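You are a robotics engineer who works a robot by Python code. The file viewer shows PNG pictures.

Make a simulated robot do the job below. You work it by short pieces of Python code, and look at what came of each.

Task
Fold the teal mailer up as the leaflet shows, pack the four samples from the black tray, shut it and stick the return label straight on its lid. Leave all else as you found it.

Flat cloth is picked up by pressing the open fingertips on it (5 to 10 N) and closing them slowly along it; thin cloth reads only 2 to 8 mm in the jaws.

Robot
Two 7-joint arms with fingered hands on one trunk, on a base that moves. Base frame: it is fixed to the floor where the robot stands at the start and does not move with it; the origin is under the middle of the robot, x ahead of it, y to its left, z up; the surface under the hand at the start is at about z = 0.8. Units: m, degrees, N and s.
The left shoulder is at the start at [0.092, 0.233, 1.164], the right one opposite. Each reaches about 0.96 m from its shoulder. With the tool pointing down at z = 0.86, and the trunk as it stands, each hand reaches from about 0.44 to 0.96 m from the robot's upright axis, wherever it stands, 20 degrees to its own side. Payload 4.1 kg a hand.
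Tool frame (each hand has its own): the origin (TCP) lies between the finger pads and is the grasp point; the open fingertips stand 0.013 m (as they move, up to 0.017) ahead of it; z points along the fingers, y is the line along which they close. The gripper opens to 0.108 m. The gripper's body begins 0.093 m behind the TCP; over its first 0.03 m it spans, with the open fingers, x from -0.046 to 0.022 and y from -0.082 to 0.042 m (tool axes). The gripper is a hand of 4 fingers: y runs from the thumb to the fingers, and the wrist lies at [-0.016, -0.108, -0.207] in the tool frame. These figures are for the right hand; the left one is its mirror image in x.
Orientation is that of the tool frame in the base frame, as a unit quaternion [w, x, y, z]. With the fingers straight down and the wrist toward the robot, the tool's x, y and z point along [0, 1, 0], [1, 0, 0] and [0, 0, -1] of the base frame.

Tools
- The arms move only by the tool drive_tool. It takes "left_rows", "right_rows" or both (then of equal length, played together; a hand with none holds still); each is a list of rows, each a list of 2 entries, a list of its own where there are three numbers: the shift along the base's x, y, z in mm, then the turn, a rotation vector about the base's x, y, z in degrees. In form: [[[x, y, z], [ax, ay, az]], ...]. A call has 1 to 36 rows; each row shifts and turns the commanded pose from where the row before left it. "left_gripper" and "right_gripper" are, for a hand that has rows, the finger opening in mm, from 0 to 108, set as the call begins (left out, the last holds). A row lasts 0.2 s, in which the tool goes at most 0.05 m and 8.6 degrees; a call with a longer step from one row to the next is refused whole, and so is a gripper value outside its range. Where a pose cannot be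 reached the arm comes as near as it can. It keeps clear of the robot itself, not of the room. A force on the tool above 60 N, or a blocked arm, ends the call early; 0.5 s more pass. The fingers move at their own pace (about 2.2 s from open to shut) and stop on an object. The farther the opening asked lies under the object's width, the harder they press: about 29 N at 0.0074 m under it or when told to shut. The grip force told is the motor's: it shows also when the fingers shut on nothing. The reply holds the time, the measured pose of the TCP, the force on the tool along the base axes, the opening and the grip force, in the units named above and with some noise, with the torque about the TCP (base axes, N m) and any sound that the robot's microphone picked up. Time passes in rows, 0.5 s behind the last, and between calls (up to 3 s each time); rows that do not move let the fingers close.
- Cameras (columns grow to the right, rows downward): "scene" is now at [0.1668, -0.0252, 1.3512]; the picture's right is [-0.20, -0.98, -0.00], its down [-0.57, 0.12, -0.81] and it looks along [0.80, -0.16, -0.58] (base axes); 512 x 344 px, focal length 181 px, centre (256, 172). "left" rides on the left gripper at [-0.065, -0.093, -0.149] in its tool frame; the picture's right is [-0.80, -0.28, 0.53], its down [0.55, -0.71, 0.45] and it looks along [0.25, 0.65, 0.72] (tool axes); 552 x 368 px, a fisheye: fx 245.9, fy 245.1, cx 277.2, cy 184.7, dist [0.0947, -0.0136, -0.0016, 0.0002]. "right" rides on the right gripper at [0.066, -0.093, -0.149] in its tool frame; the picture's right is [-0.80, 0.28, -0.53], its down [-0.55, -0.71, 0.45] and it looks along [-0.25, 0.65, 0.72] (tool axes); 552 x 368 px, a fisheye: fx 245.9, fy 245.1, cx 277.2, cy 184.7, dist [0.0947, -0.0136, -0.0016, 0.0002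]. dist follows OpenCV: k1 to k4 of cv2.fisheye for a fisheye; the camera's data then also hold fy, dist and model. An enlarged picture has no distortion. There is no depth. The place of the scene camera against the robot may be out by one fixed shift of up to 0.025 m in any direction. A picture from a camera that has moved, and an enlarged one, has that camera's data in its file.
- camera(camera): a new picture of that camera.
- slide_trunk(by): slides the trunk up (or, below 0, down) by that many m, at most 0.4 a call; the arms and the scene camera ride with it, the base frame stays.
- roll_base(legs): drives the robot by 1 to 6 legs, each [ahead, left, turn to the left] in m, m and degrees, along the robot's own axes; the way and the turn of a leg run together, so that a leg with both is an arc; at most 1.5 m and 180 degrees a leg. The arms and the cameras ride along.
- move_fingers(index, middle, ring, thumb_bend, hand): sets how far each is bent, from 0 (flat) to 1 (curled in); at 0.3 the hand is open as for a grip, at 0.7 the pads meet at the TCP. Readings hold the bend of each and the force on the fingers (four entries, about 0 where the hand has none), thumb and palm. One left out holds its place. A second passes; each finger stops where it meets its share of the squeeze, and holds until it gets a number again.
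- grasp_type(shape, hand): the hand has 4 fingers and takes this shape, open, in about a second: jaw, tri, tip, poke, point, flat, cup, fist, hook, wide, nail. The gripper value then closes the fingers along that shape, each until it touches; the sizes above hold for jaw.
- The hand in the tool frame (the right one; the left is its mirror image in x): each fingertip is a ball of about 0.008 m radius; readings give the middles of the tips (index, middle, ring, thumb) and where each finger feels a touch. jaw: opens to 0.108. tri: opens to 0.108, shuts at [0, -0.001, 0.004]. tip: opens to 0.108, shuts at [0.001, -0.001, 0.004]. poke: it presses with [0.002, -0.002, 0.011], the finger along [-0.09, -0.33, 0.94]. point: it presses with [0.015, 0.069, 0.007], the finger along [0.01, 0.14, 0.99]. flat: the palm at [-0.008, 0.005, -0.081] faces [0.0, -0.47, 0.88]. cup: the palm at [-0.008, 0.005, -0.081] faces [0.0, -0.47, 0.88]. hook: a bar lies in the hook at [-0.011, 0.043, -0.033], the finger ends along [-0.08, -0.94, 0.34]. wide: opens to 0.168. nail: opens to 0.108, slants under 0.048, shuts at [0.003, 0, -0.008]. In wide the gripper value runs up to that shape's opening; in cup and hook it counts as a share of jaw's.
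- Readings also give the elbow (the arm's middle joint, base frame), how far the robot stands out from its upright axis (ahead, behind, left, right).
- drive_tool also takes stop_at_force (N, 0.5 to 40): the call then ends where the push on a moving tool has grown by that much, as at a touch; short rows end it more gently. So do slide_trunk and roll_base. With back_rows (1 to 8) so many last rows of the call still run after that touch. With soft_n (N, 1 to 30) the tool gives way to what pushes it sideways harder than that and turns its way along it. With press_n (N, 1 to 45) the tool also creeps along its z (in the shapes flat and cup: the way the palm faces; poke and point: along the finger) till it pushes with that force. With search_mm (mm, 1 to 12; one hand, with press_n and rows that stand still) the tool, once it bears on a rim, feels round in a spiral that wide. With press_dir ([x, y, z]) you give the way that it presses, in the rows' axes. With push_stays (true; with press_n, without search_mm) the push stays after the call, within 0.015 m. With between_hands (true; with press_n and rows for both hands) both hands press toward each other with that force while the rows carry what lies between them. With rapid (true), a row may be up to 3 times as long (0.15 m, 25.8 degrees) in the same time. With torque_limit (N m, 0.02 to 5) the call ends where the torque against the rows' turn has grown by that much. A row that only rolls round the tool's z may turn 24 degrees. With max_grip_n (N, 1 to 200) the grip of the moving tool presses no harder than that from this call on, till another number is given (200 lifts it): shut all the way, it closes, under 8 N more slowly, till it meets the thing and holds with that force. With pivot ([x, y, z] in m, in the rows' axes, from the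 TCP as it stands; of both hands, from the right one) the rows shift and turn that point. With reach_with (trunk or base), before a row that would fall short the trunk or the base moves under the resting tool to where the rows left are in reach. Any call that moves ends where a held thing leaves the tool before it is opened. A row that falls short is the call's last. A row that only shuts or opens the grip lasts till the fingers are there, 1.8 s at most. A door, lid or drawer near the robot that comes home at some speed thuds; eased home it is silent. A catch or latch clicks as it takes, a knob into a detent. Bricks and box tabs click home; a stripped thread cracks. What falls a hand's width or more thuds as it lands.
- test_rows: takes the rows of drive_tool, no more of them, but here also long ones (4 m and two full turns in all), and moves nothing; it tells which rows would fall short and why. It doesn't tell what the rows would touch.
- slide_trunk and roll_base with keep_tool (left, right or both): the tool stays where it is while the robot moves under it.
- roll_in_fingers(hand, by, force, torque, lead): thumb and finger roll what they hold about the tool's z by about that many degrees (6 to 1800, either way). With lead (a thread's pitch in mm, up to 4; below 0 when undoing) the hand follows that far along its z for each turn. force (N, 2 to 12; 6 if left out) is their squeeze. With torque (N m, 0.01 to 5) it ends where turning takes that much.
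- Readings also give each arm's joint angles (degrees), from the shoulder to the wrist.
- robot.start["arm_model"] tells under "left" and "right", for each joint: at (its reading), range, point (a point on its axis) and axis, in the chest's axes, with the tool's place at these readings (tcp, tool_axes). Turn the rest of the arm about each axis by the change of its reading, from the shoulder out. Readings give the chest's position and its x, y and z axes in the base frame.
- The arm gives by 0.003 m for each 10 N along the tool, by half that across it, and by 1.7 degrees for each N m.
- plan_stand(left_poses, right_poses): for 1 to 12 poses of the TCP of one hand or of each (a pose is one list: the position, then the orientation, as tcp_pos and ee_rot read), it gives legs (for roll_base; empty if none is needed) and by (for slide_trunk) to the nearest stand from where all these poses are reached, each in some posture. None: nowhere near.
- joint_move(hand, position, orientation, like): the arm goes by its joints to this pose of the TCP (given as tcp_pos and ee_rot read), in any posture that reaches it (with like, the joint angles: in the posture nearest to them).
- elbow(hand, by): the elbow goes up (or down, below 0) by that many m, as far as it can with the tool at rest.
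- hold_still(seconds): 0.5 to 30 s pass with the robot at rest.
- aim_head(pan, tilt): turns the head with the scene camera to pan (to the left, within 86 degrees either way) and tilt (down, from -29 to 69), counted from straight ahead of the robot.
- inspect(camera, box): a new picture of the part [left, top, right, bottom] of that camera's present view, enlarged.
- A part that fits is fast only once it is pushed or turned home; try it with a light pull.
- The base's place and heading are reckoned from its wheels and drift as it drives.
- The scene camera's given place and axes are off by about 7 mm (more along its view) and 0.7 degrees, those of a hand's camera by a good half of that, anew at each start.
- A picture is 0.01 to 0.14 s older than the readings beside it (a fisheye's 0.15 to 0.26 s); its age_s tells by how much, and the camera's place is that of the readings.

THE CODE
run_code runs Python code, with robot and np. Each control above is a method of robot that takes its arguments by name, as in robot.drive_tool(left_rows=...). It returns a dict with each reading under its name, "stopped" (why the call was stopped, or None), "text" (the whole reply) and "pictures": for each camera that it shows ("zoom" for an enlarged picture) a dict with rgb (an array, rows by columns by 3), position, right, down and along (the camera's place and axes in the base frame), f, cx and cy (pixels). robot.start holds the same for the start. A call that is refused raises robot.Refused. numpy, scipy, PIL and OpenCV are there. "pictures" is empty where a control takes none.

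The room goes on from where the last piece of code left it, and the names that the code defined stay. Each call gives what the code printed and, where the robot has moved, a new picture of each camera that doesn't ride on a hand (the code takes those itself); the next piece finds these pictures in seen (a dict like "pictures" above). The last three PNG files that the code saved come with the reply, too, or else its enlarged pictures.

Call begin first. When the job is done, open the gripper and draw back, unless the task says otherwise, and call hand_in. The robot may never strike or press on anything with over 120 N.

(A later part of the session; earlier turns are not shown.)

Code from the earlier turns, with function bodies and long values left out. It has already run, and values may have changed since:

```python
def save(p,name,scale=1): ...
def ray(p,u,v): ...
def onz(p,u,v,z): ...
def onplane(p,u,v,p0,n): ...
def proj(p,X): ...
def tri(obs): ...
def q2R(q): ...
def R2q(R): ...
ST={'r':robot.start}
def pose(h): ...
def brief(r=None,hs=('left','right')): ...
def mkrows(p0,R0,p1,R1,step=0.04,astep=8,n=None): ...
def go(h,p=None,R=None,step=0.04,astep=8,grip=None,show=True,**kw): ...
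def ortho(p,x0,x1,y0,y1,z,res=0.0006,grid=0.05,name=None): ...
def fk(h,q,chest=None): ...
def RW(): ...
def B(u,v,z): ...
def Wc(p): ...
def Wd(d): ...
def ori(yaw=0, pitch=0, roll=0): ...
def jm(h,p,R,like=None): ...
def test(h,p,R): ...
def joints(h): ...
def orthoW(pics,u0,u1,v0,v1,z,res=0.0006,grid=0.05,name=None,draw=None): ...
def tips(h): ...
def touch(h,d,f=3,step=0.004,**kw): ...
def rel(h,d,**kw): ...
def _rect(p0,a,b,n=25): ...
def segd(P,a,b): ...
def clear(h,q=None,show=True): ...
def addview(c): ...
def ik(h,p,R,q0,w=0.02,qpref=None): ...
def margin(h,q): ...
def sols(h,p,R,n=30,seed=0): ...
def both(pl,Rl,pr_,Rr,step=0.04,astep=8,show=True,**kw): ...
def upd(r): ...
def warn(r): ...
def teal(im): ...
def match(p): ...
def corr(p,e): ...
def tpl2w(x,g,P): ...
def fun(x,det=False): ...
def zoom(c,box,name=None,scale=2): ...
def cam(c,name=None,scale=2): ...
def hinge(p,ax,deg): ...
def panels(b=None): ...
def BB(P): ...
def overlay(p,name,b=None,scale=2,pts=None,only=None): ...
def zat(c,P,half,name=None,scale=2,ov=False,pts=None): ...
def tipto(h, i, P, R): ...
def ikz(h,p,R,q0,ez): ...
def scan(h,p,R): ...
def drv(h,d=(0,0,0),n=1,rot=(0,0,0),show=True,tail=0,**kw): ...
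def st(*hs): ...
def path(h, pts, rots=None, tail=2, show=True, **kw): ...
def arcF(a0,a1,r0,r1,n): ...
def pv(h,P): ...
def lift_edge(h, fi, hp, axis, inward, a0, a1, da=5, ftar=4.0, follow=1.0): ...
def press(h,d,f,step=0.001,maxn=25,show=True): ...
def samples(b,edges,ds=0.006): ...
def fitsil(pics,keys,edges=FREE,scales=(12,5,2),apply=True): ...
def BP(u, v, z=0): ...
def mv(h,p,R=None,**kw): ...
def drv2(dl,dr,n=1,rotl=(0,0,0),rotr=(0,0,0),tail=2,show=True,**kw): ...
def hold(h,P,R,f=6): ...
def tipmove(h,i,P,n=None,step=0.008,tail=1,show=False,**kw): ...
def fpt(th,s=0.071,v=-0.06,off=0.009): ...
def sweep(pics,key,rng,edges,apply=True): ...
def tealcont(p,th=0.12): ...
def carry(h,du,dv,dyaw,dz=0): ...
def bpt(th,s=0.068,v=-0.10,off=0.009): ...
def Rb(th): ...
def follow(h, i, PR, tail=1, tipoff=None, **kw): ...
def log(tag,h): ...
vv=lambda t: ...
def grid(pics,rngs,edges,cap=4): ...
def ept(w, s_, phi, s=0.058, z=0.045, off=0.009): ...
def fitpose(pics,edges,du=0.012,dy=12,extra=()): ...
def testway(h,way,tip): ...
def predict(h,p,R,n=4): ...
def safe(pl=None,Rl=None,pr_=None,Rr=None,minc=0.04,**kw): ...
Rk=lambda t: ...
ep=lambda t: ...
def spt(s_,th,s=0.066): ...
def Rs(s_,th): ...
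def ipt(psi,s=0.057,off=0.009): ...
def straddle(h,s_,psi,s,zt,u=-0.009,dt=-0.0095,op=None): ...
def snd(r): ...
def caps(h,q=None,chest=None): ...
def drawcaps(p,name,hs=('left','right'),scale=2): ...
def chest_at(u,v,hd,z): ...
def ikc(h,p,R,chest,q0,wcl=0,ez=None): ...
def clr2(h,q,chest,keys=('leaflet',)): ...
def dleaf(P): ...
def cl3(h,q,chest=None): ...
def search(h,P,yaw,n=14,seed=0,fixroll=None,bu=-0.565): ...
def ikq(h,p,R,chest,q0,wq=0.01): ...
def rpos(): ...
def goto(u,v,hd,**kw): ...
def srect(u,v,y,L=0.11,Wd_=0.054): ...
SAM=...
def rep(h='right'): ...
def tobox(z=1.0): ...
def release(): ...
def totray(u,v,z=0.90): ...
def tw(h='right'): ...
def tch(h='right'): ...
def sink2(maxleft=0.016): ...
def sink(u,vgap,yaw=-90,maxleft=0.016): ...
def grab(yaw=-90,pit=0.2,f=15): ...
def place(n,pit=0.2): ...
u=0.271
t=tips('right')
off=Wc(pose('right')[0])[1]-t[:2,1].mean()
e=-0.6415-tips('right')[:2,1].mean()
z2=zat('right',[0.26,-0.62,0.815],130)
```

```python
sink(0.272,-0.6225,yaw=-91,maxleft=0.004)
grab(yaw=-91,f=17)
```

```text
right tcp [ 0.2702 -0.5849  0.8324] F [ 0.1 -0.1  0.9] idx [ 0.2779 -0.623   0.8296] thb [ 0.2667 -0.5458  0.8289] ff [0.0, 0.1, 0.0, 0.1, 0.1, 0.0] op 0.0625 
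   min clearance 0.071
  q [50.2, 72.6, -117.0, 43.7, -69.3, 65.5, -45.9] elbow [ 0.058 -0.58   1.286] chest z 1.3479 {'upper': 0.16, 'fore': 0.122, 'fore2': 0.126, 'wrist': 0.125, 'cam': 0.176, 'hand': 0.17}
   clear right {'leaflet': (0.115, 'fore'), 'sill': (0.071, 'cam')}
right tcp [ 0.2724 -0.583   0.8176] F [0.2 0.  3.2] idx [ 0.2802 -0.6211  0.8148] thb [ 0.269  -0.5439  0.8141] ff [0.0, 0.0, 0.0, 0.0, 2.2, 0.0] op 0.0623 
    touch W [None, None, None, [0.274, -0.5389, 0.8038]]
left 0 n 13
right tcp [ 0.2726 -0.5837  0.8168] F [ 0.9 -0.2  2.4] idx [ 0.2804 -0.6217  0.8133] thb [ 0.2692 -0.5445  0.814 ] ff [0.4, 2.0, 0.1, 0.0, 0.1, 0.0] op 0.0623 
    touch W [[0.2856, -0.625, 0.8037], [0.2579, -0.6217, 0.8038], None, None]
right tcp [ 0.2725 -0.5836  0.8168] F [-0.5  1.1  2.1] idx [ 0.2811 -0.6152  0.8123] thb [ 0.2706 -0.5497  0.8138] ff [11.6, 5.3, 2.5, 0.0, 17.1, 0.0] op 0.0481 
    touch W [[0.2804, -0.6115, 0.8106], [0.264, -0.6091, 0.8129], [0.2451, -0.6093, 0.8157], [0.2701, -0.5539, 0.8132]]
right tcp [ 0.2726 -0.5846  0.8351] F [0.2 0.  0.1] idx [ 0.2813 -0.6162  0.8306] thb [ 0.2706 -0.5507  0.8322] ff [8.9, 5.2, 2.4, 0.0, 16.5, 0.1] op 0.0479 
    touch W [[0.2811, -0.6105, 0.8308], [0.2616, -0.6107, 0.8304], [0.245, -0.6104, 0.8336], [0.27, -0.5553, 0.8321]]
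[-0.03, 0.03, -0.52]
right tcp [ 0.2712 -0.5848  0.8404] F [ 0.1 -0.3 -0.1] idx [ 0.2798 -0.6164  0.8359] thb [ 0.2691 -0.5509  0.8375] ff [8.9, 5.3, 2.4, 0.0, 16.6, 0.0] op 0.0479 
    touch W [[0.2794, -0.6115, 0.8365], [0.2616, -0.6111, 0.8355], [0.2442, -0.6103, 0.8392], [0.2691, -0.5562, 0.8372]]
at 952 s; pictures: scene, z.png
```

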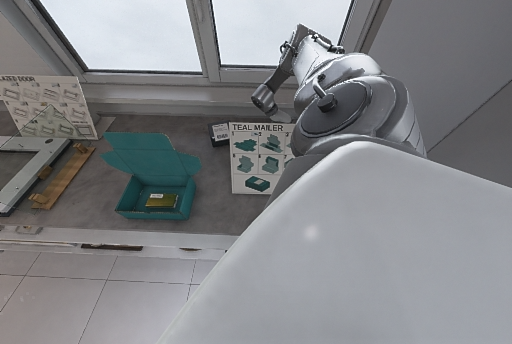

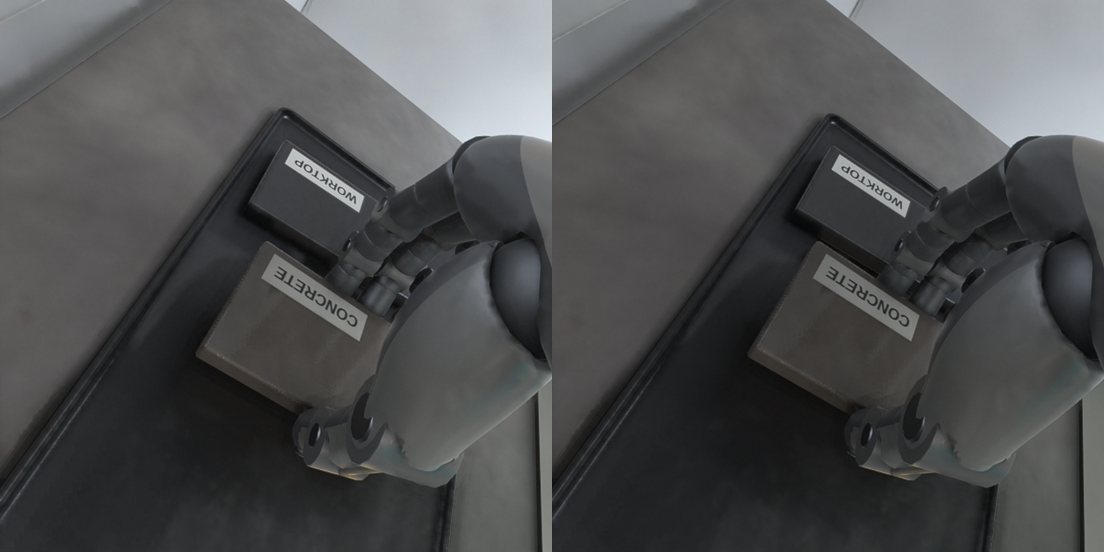

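```python
PLC=np.array([-0.136,-0.077])
tobox(1.02); place(2)
```

```text
right tcp [-0.1494 -0.085   1.0208] F [0.2 0.6 0.1] idx [-0.1179 -0.0767  1.0173] thb [-0.1833 -0.0876  1.0171] ff [9.6, 4.7, 2.3, 0.0, 16.7, 0.1] op 0.048 
   min clearance 0.282
  q [92.6, 38.1, -104.3, 92.0, -109.6, 87.8, -40.8] elbow [-0.062 -0.296  1.413] chest z 1.35 {'upper': 0.318, 'fore': 0.317, 'fore2': 0.336, 'wrist': 0.352, 'cam': 0.424, 'hand': 0.285}
   clear right {}
  !! heard: click, click
t 974.3 stopped: stopped in row 11 (right hand): the force on the tool changed by as much as was asked; the commanded pose now lies on the row's line, as far along as the tool got
  right pos [0.4761, -0.2705, 0.8393] q [0.001, 0.746, 0.666, 0.0] F [-0.7, -0.1, 0.8] open 0.0478 grip 17.4
right tcp [-0.1378 -0.0753  0.8393] F [-0.7 -0.2  0.8] idx [-0.1065 -0.0657  0.8354] thb [-0.1717 -0.0785  0.8363] ff [8.5, 5.4, 2.3, 0.0, 16.0, 0.0] op 0.0478 STOP stopped in row 11 (right hand): the force on the tool change
    touch W [[-0.1114, -0.0666, 0.8353], [-0.1118, -0.0837, 0.836], [-0.1116, -0.1028, 0.8385], [-0.1663, -0.0783, 0.8367]]
at 974 s; pictures: scene, z.png
```

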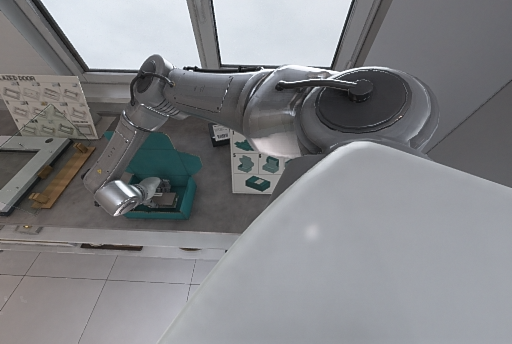

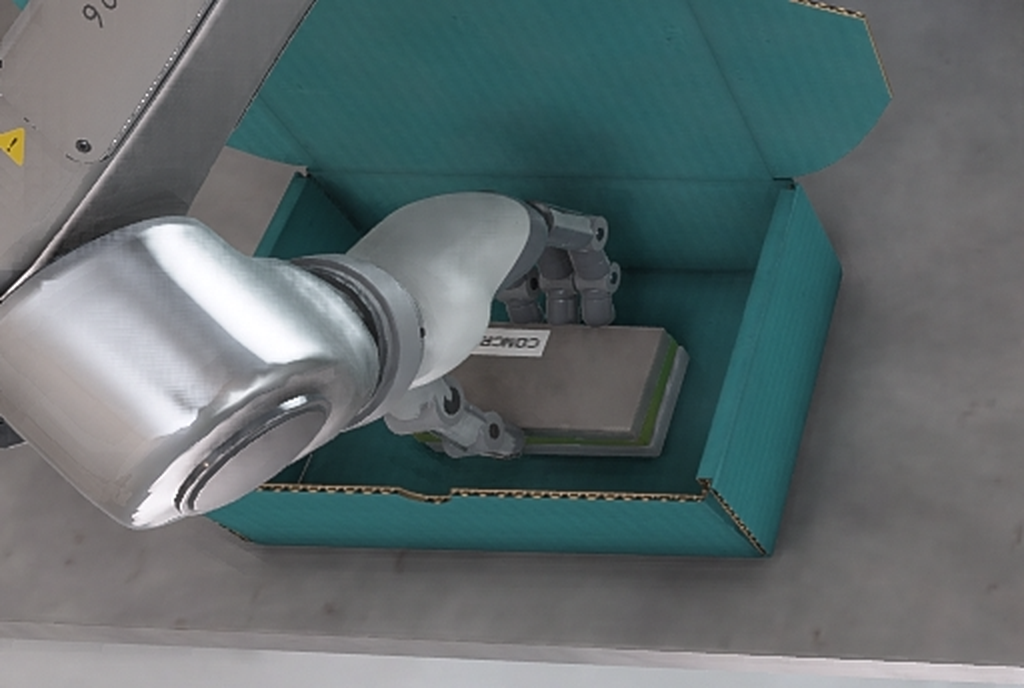

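```python
print(ST['r']['text'][:1500]); print([ (k,ST['r'][k]) for k in ST['r'] if 'sound' in k or 'hear' in k])
pr=cam('right','r0.png')
release(); zat('scene',[-0.136,-0.08,0.84],45,'z.png'); zat('right',[-0.136,-0.04,0.82],130,'z2.png')
```

```text
time: 974.3
left_tcp_pos: [-0.0044, -0.0018, 1.1797]
left_ee_rot: [0.0, 0.462, 0.887, 0.0]
left_contact_force: [0.2, -0.2, 0.4]
left_torque: [0.01, 0.01, -0.01]
left_opening: 0.0407
left_gripper_force: 0.1
left_shape: jaw
left_bend: [0.55, 0.56, 0.55, 0.55]
left_finger forces: [0.0, 0.0, 0.0, 0.0, 0.1, 0.1]
left_fingertips: [[-0.0088, 0.0277, 0.0038], [0.0104, 0.0279, 0.0042], [0.0286, 0.0282, 0.0], [0.0023, -0.0286, 0.0029]]
left_joint angles: [108.0, 97.4, -121.5, 127.9, 70.7, -32.5, 40.4]
left_elbow: [-0.3908, -0.213, 1.4992]
right_tcp_pos: [0.4761, -0.2705, 0.8393]
right_ee_rot: [0.001, 0.746, 0.666, 0.0]
right_contact_force: [-0.7, -0.1, 0.8]
right_torque: [-0.05, 0.0, 0.02]
right_opening: 0.0478
right_gripper_force: 17.4
right_shape: jaw
right_bend: [0.53, 0.53, 0.53, 0.55]
right_finger forces: [8.5, 5.4, 2.3, 0.0, 16.0, 0.0]
right_fingertips: [[0.0092, 0.0315, 0.0039], [-0.0085, 0.0312, 0.0037], [-0.0279, 0.032, 0.0001], [-0.0027, -0.0339, 0.003]]
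right_touch: [[0.0084, 0.0266, 0.004], [-0.0087, 0.0259, 0.0034], [-0.0278, 0.0259, 0.0009], [-0.0026, -0.0285, 0.0026]]
right_joint angles: [76.5, 26.8, -108.5, 71.9, -119.6, 76.0, -41.8]
right_elbow: [0.4938, -0.4784, 1.2834]
right joints allow a turn about the tool's z of: [110.0, -180.0]
trunk travel left (down, up): [-0.857, 0.083]
robot x, y, heading: [-0.0148, -0.6893, 55.7]
stands out: [0.669, 0.289, 0.669, 0.379]
chest position: [-0.0107, -0.6862, 1.35]
chest axes: [[0.5642, 0.8256, -0.0041], [-0.8257, 0.5642, -0.001
[('heard', 'click, click')]
at 979 s; pictures: scene, r0.png, z.png, z2.png
```

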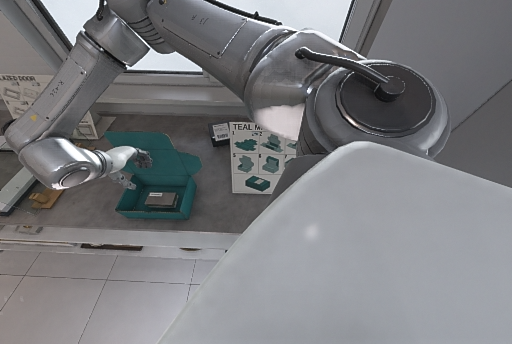

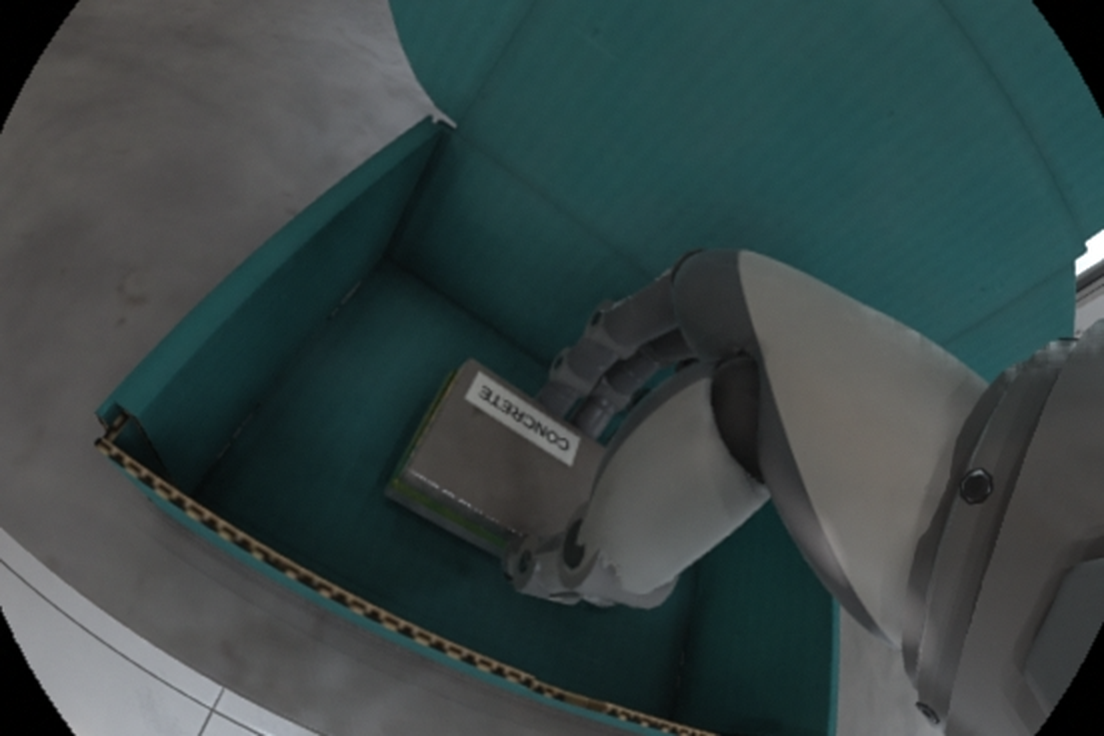

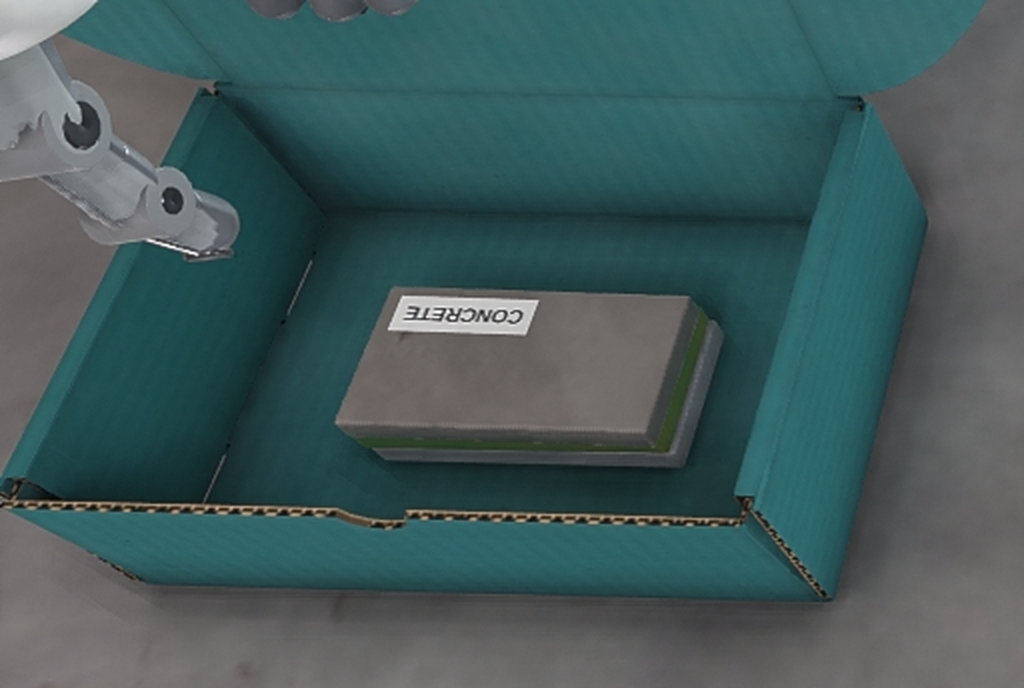

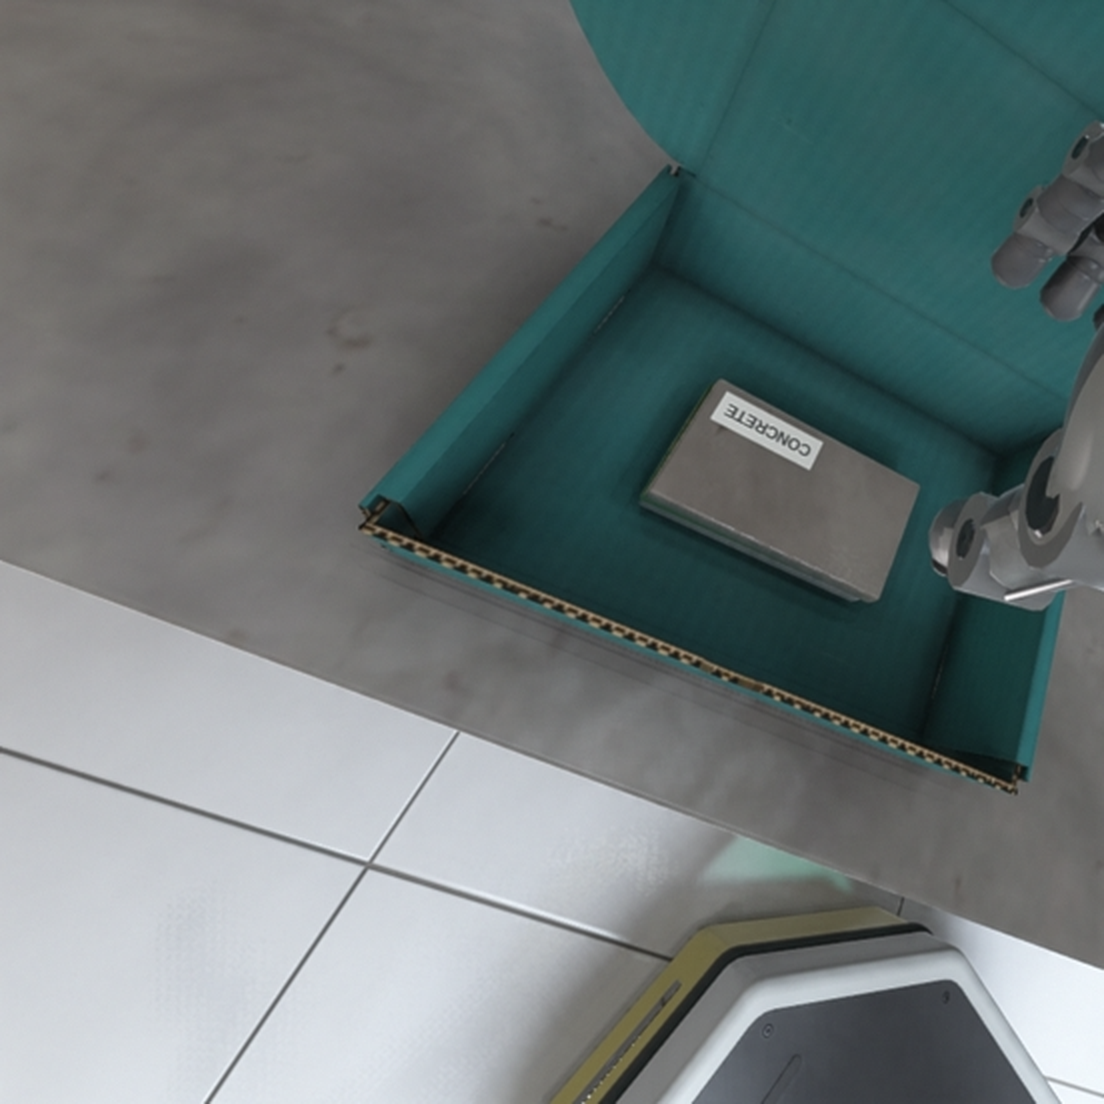

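```python
totray(0.275,-0.655)
u=0.281; t=tips('right'); off=Wc(pose('right')[0])[1]-t[:2,1].mean()
mv('right',B(u,-0.699+off,0.86),ori(-88.5,4),show=False)
mv('right',B(u,-0.699+off,0.831),ori(-88.5,4)); rep()
press('right',(0,0,-1),2,step=0.0008,maxn=14); tch()
for i in range(6):
    f=sum(ST['r']['right_finger forces'])
    drv('right',(0,0.004,-0.0006 if f<2.5 else 0),2,tail=1); tch()
drv('right',(0,0,0.02),2,show=False)
mv('right',B(0.275,-0.645,0.89),ori(-89,1))
z2=zat('right',[0.27,-0.65,0.815],130)
orthoW([z2],0.17,0.37,-0.76,-0.54,0.815,res=0.00025,grid=0.02,name='o.png',draw=[srect(*s) for s in SAM.values()]);
```

```text
right tcp [ 0.2731 -0.6564  0.9019] F [-0.7 -0.8  0.5] idx [ 0.2829 -0.6955  0.8988] thb [ 0.2688 -0.617   0.8981] ff [0.0, 0.0, 0.0, 0.0, 0.0, 0.1] op 0.0626 
   min clearance 0.113
  q [55.8, 86.8, -120.5, 57.6, -74.4, 62.9, -47.1] elbow [ 0.061 -0.639  1.361] chest z 1.346 {'upper': 0.234, 'fore': 0.189, 'fore2': 0.176, 'wrist': 0.125, 'cam': 0.173, 'hand': 0.147}
   clear right {'leaflet': (0.12, 'wrist'), 'sill': (0.113, 'cam')}
right tcp [ 0.2815 -0.6595  0.8314] F [0.4 0.1 0.5] idx [ 0.2921 -0.6985  0.8303] thb [ 0.2763 -0.6204  0.8256] ff [0.0, 0.0, 0.0, 0.0, 0.0, 0.0] op 0.0626 
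   min clearance 0.062
  q [46.4, 75.8, -119.1, 44.3, -70.2, 60.6, -49.8] elbow [ 0.06 -0.61  1.29] chest z 1.346 {'upper': 0.161, 'fore': 0.122, 'fore2': 0.125, 'wrist': 0.128, 'cam': 0.182, 'hand': 0.179}
   clear right {'leaflet': (0.115, 'fore'), 'sill': (0.062, 'cam')}
right tcp [ 0.2818 -0.6592  0.8238] F [-0.9 -0.   3. ] idx [ 0.2925 -0.6981  0.8229] thb [ 0.2766 -0.6201  0.8179] ff [0.5, 3.1, 0.1, 0.1, 0.0, 0.0] op 0.0623 
    touch W [[0.2923, -0.6954, 0.8159], [0.2736, -0.696, 0.8151], None, None]
right tcp [ 0.2807 -0.6569  0.8241] F [-0.3 -2.3  3. ] idx [ 0.2896 -0.696   0.8234] thb [ 0.2755 -0.6179  0.8181] ff [0.7, 2.8, 0.0, 0.1, 0.0, 0.1] op 0.0633 
    touch W [[0.2899, -0.6953, 0.8161], [0.2714, -0.6961, 0.8156], None, None]
right tcp [ 0.2821 -0.654   0.8239] F [-0.3 -1.8  5. ] idx [ 0.2927 -0.6916  0.8233] thb [ 0.2768 -0.615   0.8178] ff [1.4, 3.4, 0.1, 0.0, 0.0, 0.0] op 0.0622 
    touch W [[0.2928, -0.6924, 0.8162], [0.2743, -0.6918, 0.8159], None, None]
right tcp [ 0.2822 -0.6486  0.8239] F [ 0.7 -0.8  3.3] idx [ 0.2922 -0.6882  0.8233] thb [ 0.2769 -0.6096  0.8178] ff [0.5, 3.8, 0.1, 0.1, 0.1, 0.0] op 0.0622 
    touch W [[0.2925, -0.6872, 0.815], [0.2752, -0.6872, 0.8146], None, None]
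right tcp [ 0.2825 -0.6444  0.8252] F [ 0.4 -1.3  3.9] idx [ 0.2925 -0.6839  0.8246] thb [ 0.2772 -0.6054  0.819 ] ff [0.0, 4.6, 0.0, 0.0, 0.0, 0.1] op 0.0622 
    touch W [None, [0.2755, -0.6839, 0.8163], None, None]
right tcp [ 0.283  -0.6412  0.8251] F [ 0.6 -2.1  3.2] idx [ 0.293  -0.6808  0.8244] thb [ 0.2777 -0.6022  0.819 ] ff [0.2, 4.2, 0.1, 0.0, 0.1, 0.1] op 0.0622 
    touch W [None, [0.2758, -0.6796, 0.8161], None, None]
right tcp [ 0.2823 -0.6363  0.8234] F [-0.6 -1.9  3.9] idx [ 0.2923 -0.6759  0.8228] thb [ 0.277  -0.5973  0.8172] ff [0.4, 5.2, 0.1, 0.0, 0.0, 0.1] op 0.0632 
    touch W [[0.2926, -0.6744, 0.8149], [0.2746, -0.6749, 0.8141], None, None]
right tcp [ 0.276  -0.6463  0.8888] F [-0.7  0.1 -0.9] idx [ 0.2851 -0.6837  0.8859] thb [ 0.2714 -0.6069  0.8851] ff [0.0, 0.1, 0.0, 0.1, 0.0, 0.0] op 0.0624 
   min clearance 0.068
at 1011 s; pictures: scene, o.png
```

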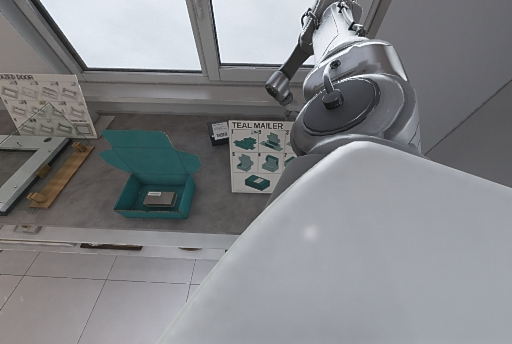

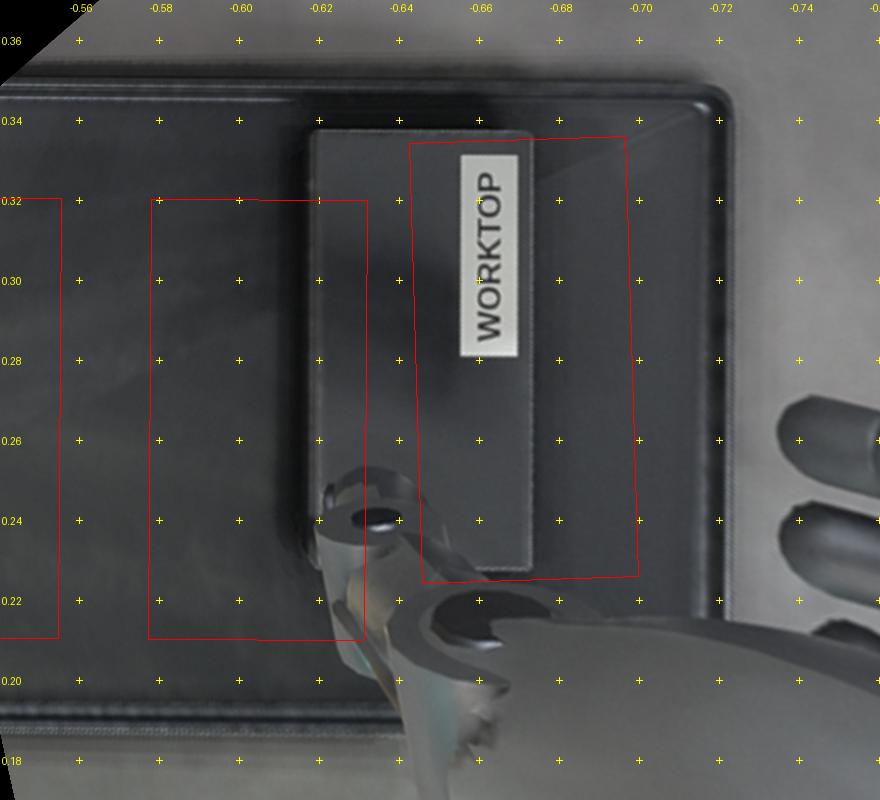

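```python
sink(0.287,-0.685,yaw=-90.2,maxleft=0.004)
grab(yaw=-90.2,f=17)
```

```text
right tcp [ 0.2854 -0.6451  0.8294] F [-0.8 -0.2 -0.1] idx [ 0.2938 -0.6827  0.8264] thb [ 0.2816 -0.6056  0.8258] ff [0.1, 0.1, 0.0, 0.0, 0.0, 0.0] op 0.0624 
   min clearance 0.057
  q [47.1, 76.4, -119.6, 43.8, -65.9, 59.9, -51.1] elbow [ 0.061 -0.61   1.289] chest z 1.3427 {'upper': 0.162, 'fore': 0.126, 'fore2': 0.131, 'wrist': 0.138, 'cam': 0.19, 'hand': 0.184}
   clear right {'leaflet': (0.119, 'fore'), 'sill': (0.057, 'cam')}
right tcp [ 0.286  -0.646   0.8168] F [ 1.1 -0.5  3.9] idx [ 0.2945 -0.6836  0.8137] thb [ 0.2822 -0.6065  0.8134] ff [0.1, 0.2, 0.1, 0.0, 2.9, 0.0] op 0.0622 
    touch W [None, None, None, [0.2865, -0.6023, 0.8042]]
left 0 n 14
right tcp [ 0.286  -0.6461  0.8166] F [0.3 1.1 4.9] idx [ 0.2944 -0.6837  0.8132] thb [ 0.2822 -0.6066  0.8133] ff [0.1, 0.8, 0.0, 0.0, 3.7, 0.0] op 0.0622 
    touch W [None, [0.2712, -0.6831, 0.8034], None, [0.2864, -0.6021, 0.8053]]
right tcp [ 0.2858 -0.6459  0.8167] F [0.5 1.2 4.3] idx [ 0.2943 -0.6761  0.8117] thb [ 0.2831 -0.6113  0.8132] ff [9.6, 5.2, 2.9, 0.0, 21.5, 0.0] op 0.0478 
    touch W [[0.2945, -0.6714, 0.8112], [0.2756, -0.6711, 0.8132], [0.2573, -0.6711, 0.8153], [0.283, -0.6135, 0.8116]]
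right tcp [ 0.2853 -0.6468  0.8349] F [-0.3 -0.9 -1.6] idx [ 0.2938 -0.6771  0.83  ] thb [ 0.2826 -0.6122  0.8312] ff [8.7, 5.1, 2.8, 0.0, 16.7, 0.0] op 0.0475 
    touch W [[0.2943, -0.6728, 0.8314], [0.2758, -0.6716, 0.8311], [0.2577, -0.6717, 0.8339], [0.2824, -0.6162, 0.8309]]
[-0.12, -0.05, -1.89]
right tcp [ 0.2865 -0.6464  0.8401] F [ 0.   0.4 -1.6] idx [ 0.295  -0.6767  0.8352] thb [ 0.2837 -0.6118  0.8364] ff [8.9, 5.2, 2.6, 0.0, 16.7, 0.0] op 0.047 
    touch W [[0.2955, -0.6726, 0.8366], [0.2775, -0.6709, 0.8362], [0.2583, -0.6712, 0.8392], [0.2837, -0.6167, 0.8373]]
at 1030 s; pictures: scene, z.png
```

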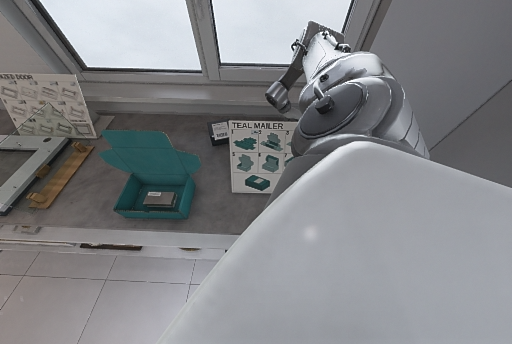

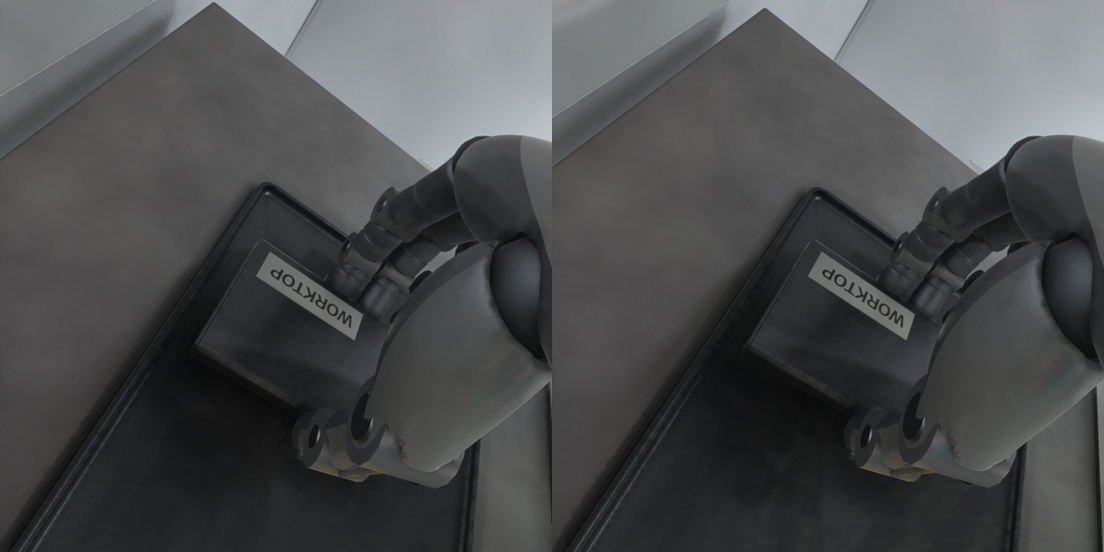

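```python
tobox(1.02); zb=zoom('right',[120,90,380,300],'z0.png',1); place(3)
```

```text
right tcp [-0.1525 -0.0832  1.0206] F [ 0.1 -0.1 -1.4] idx [-0.1219 -0.074   1.0176] thb [-0.187  -0.0858  1.0165] ff [9.8, 5.4, 1.9, 0.0, 17.2, 0.0] op 0.0468 
   min clearance 0.285
  q [93.4, 37.9, -104.7, 91.9, -108.5, 87.7, -40.6] elbow [-0.065 -0.295  1.413] chest z 1.3459 {'upper': 0.319, 'fore': 0.319, 'fore2': 0.338, 'wrist': 0.355, 'cam': 0.426, 'hand': 0.288}
   clear right {}
t 1052.4 stopped: stopped in row 11 (right hand): the force on the tool changed by as much as was asked; the commanded pose now lies on the row's line, as far along as the tool got
  right pos [0.478, -0.2695, 0.8515] q [0.005, 0.746, 0.666, 0.0] F [-0.8, -0.4, -1.1] open 0.0467 grip 16.9
right tcp [-0.1361 -0.0741  0.8515] F [-0.7 -0.5 -1.1] idx [-0.1058 -0.0643  0.8481] thb [-0.1706 -0.0775  0.8479] ff [9.5, 5.2, 3.0, 0.0, 17.5, 0.0] op 0.0467 STOP stopped in row 11 (right hand): the force on the tool change
    touch W [[-0.1107, -0.0652, 0.8478], [-0.1107, -0.084, 0.8479], [-0.1107, -0.1018, 0.8496], [-0.1658, -0.0782, 0.8487]]
at 1052 s; pictures: scene, z0.png, z.png
```

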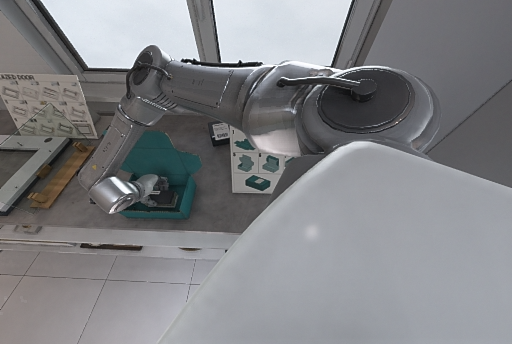

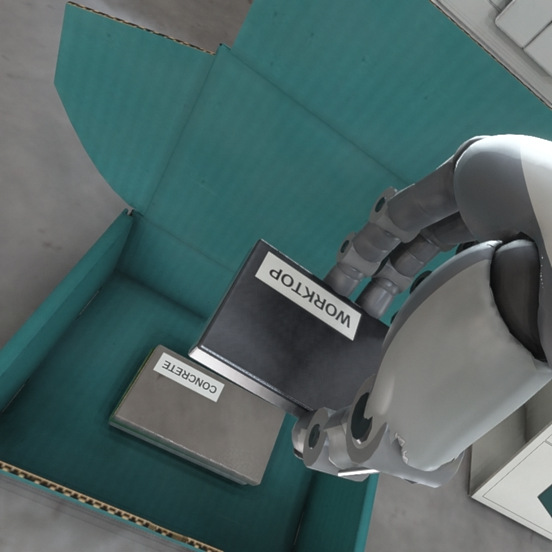

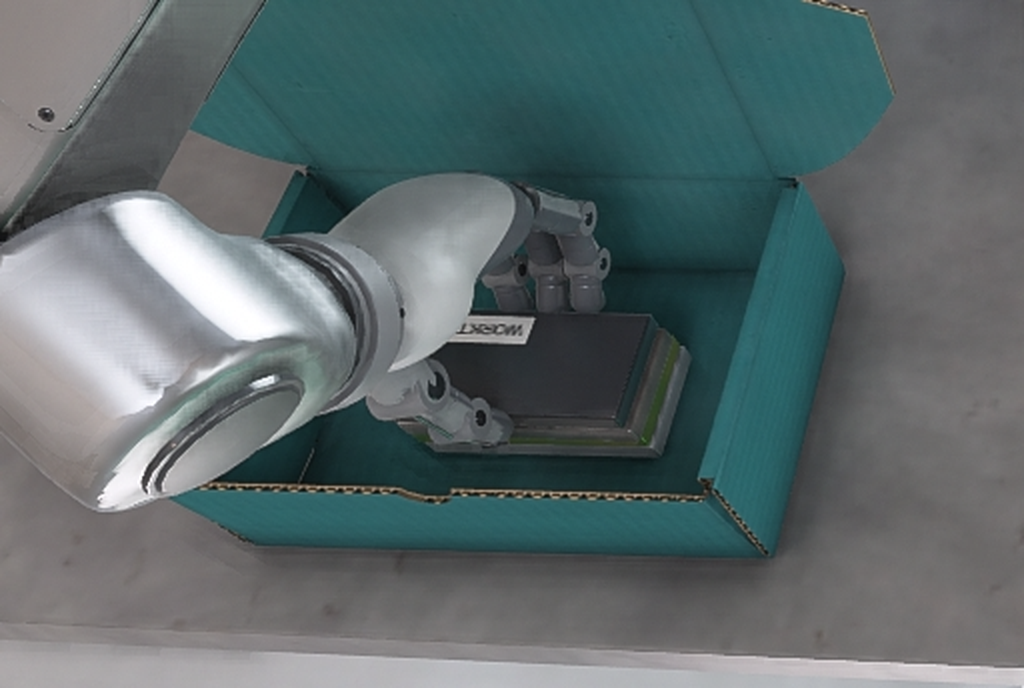

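```python
release(); zat('scene',[-0.136,-0.08,0.84],45,'z.png')
mv('right',B(-0.16,-0.14,1.2),ori(0,1),show=False)
mv('right',B(0.0,-0.30,1.21),ori(-45,1),show=False)
mv('right',B(0.18,-0.34,1.17),ori(-89,1)); rep()
LZ=[]
LZ.append(zat('right',[0.25,-0.27,0.87],70,'l1.png'))
LZ.append(zat('scene',[0.25,-0.27,0.87],22,'l2.png'))
```

```text
right tcp [ 0.1813 -0.3408  1.1697] F [-0.6 -0.1 -1.1] idx [ 0.1908 -0.3805  1.1664] thb [ 0.1766 -0.3015  1.1659] ff [0.0, 0.0, 0.0, 0.0, 0.1, 0.1] op 0.0621 
   min clearance 0.126
  q [96.5, 78.1, -114.1, 67.6, -79.7, 107.4, -28.5] elbow [ 0.045 -0.525  1.475] chest z 1.3459 {'upper': 0.34, 'fore': 0.336, 'fore2': 0.329, 'wrist': 0.235, 'cam': 0.298, 'hand': 0.138}
   clear right {'leaflet': (0.135, 'hand')}
at 1065 s; pictures: scene, z.png, l1.png, l2.png
```

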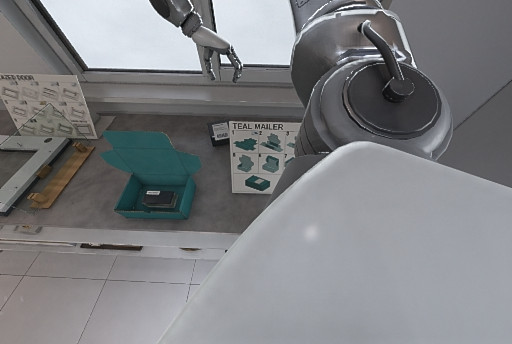

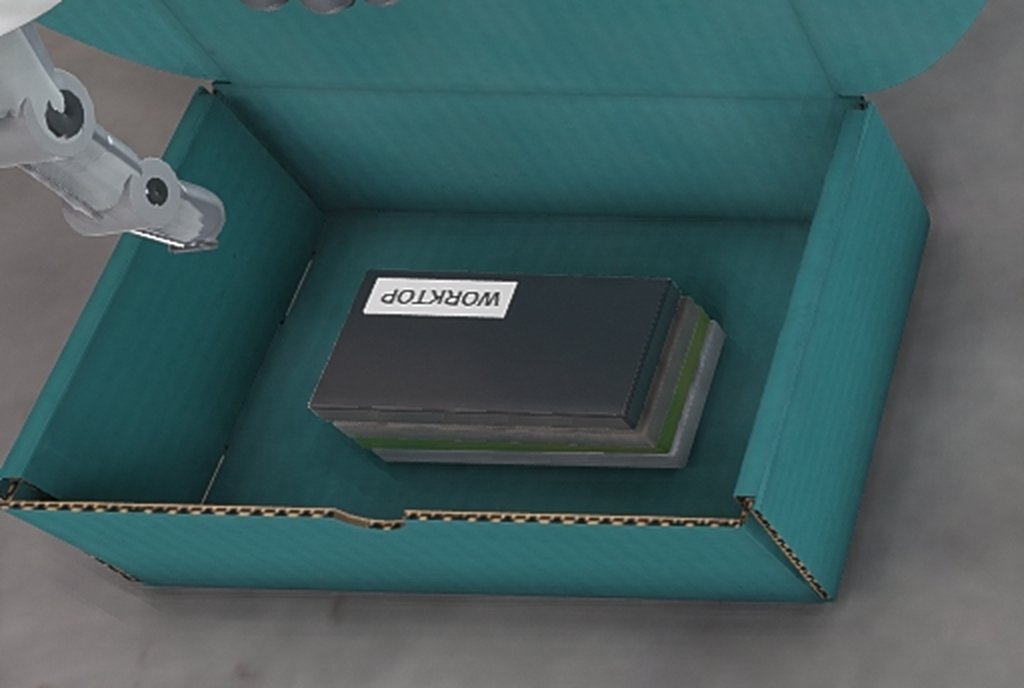

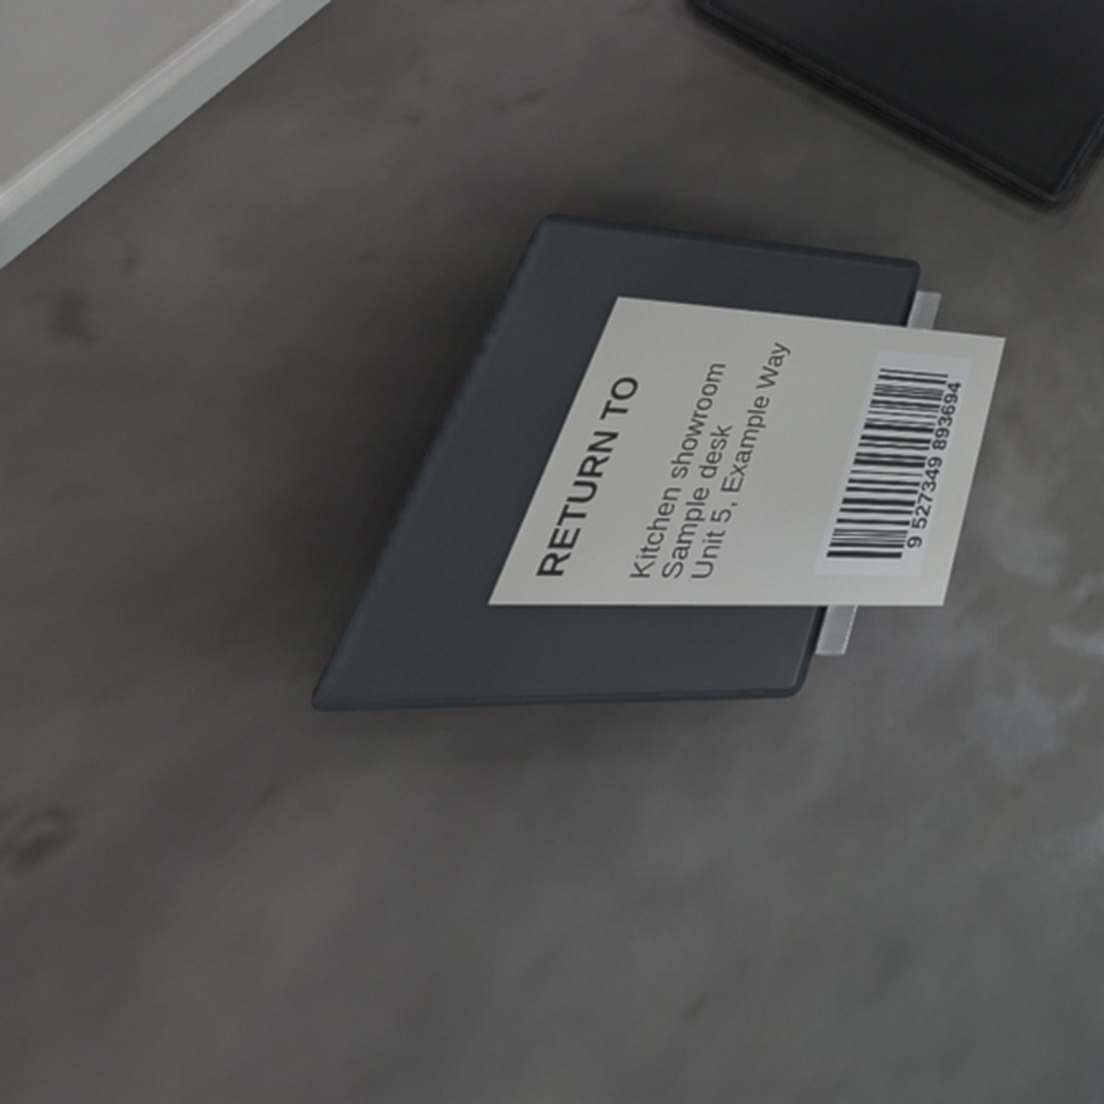

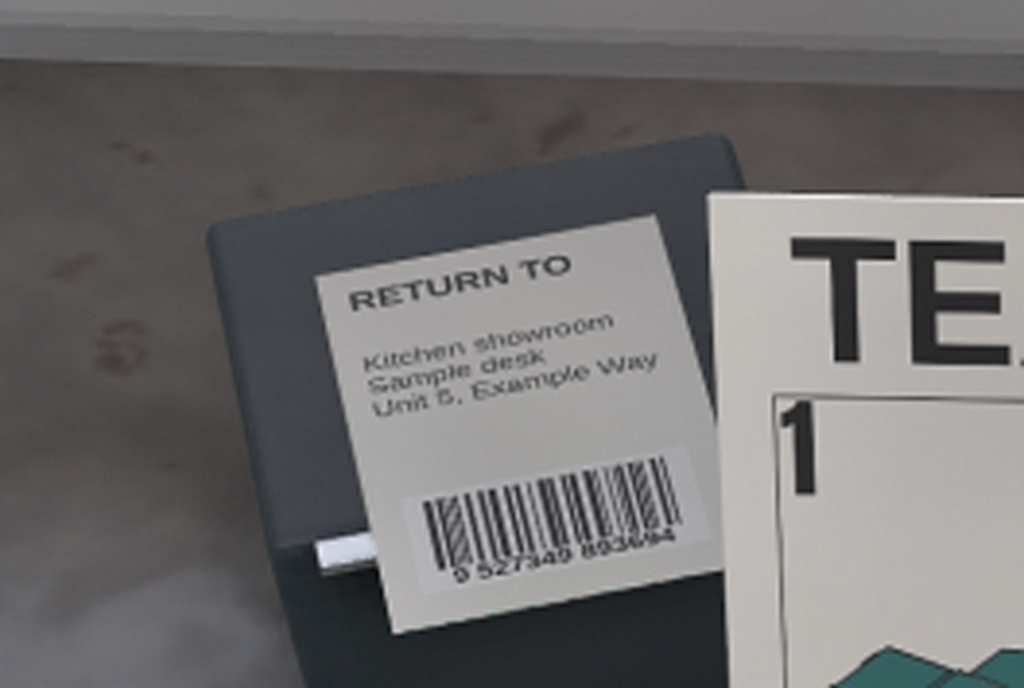

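```python
mv('right',B(0.16,-0.16,1.17),ori(-70,1),show=False)
mv('right',B(0.17,-0.12,1.05),ori(-70,1)); rep()
LZ.append(zat('right',[0.25,-0.27,0.87],70,'l3.png'))
```

```text
right tcp [ 0.1707 -0.1173  1.0496] F [0.2 0.5 0.5] idx [ 0.1929 -0.1515  1.0462] thb [ 0.1532 -0.0818  1.0459] ff [0.0, 0.0, 0.1, 0.1, 0.1, 0.1] op 0.0621 
   min clearance 0.206
  q [81.2, 33.6, -111.8, 8.3, -82.4, 101.2, -59.9] elbow [-0.064 -0.292  1.32 ] chest z 1.3461 {'upper': 0.238, 'fore': 0.234, 'fore2': 0.253, 'wrist': 0.283, 'cam': 0.356, 'hand': 0.209}
   clear right {}
at 1069 s; pictures: scene, l3.png
```

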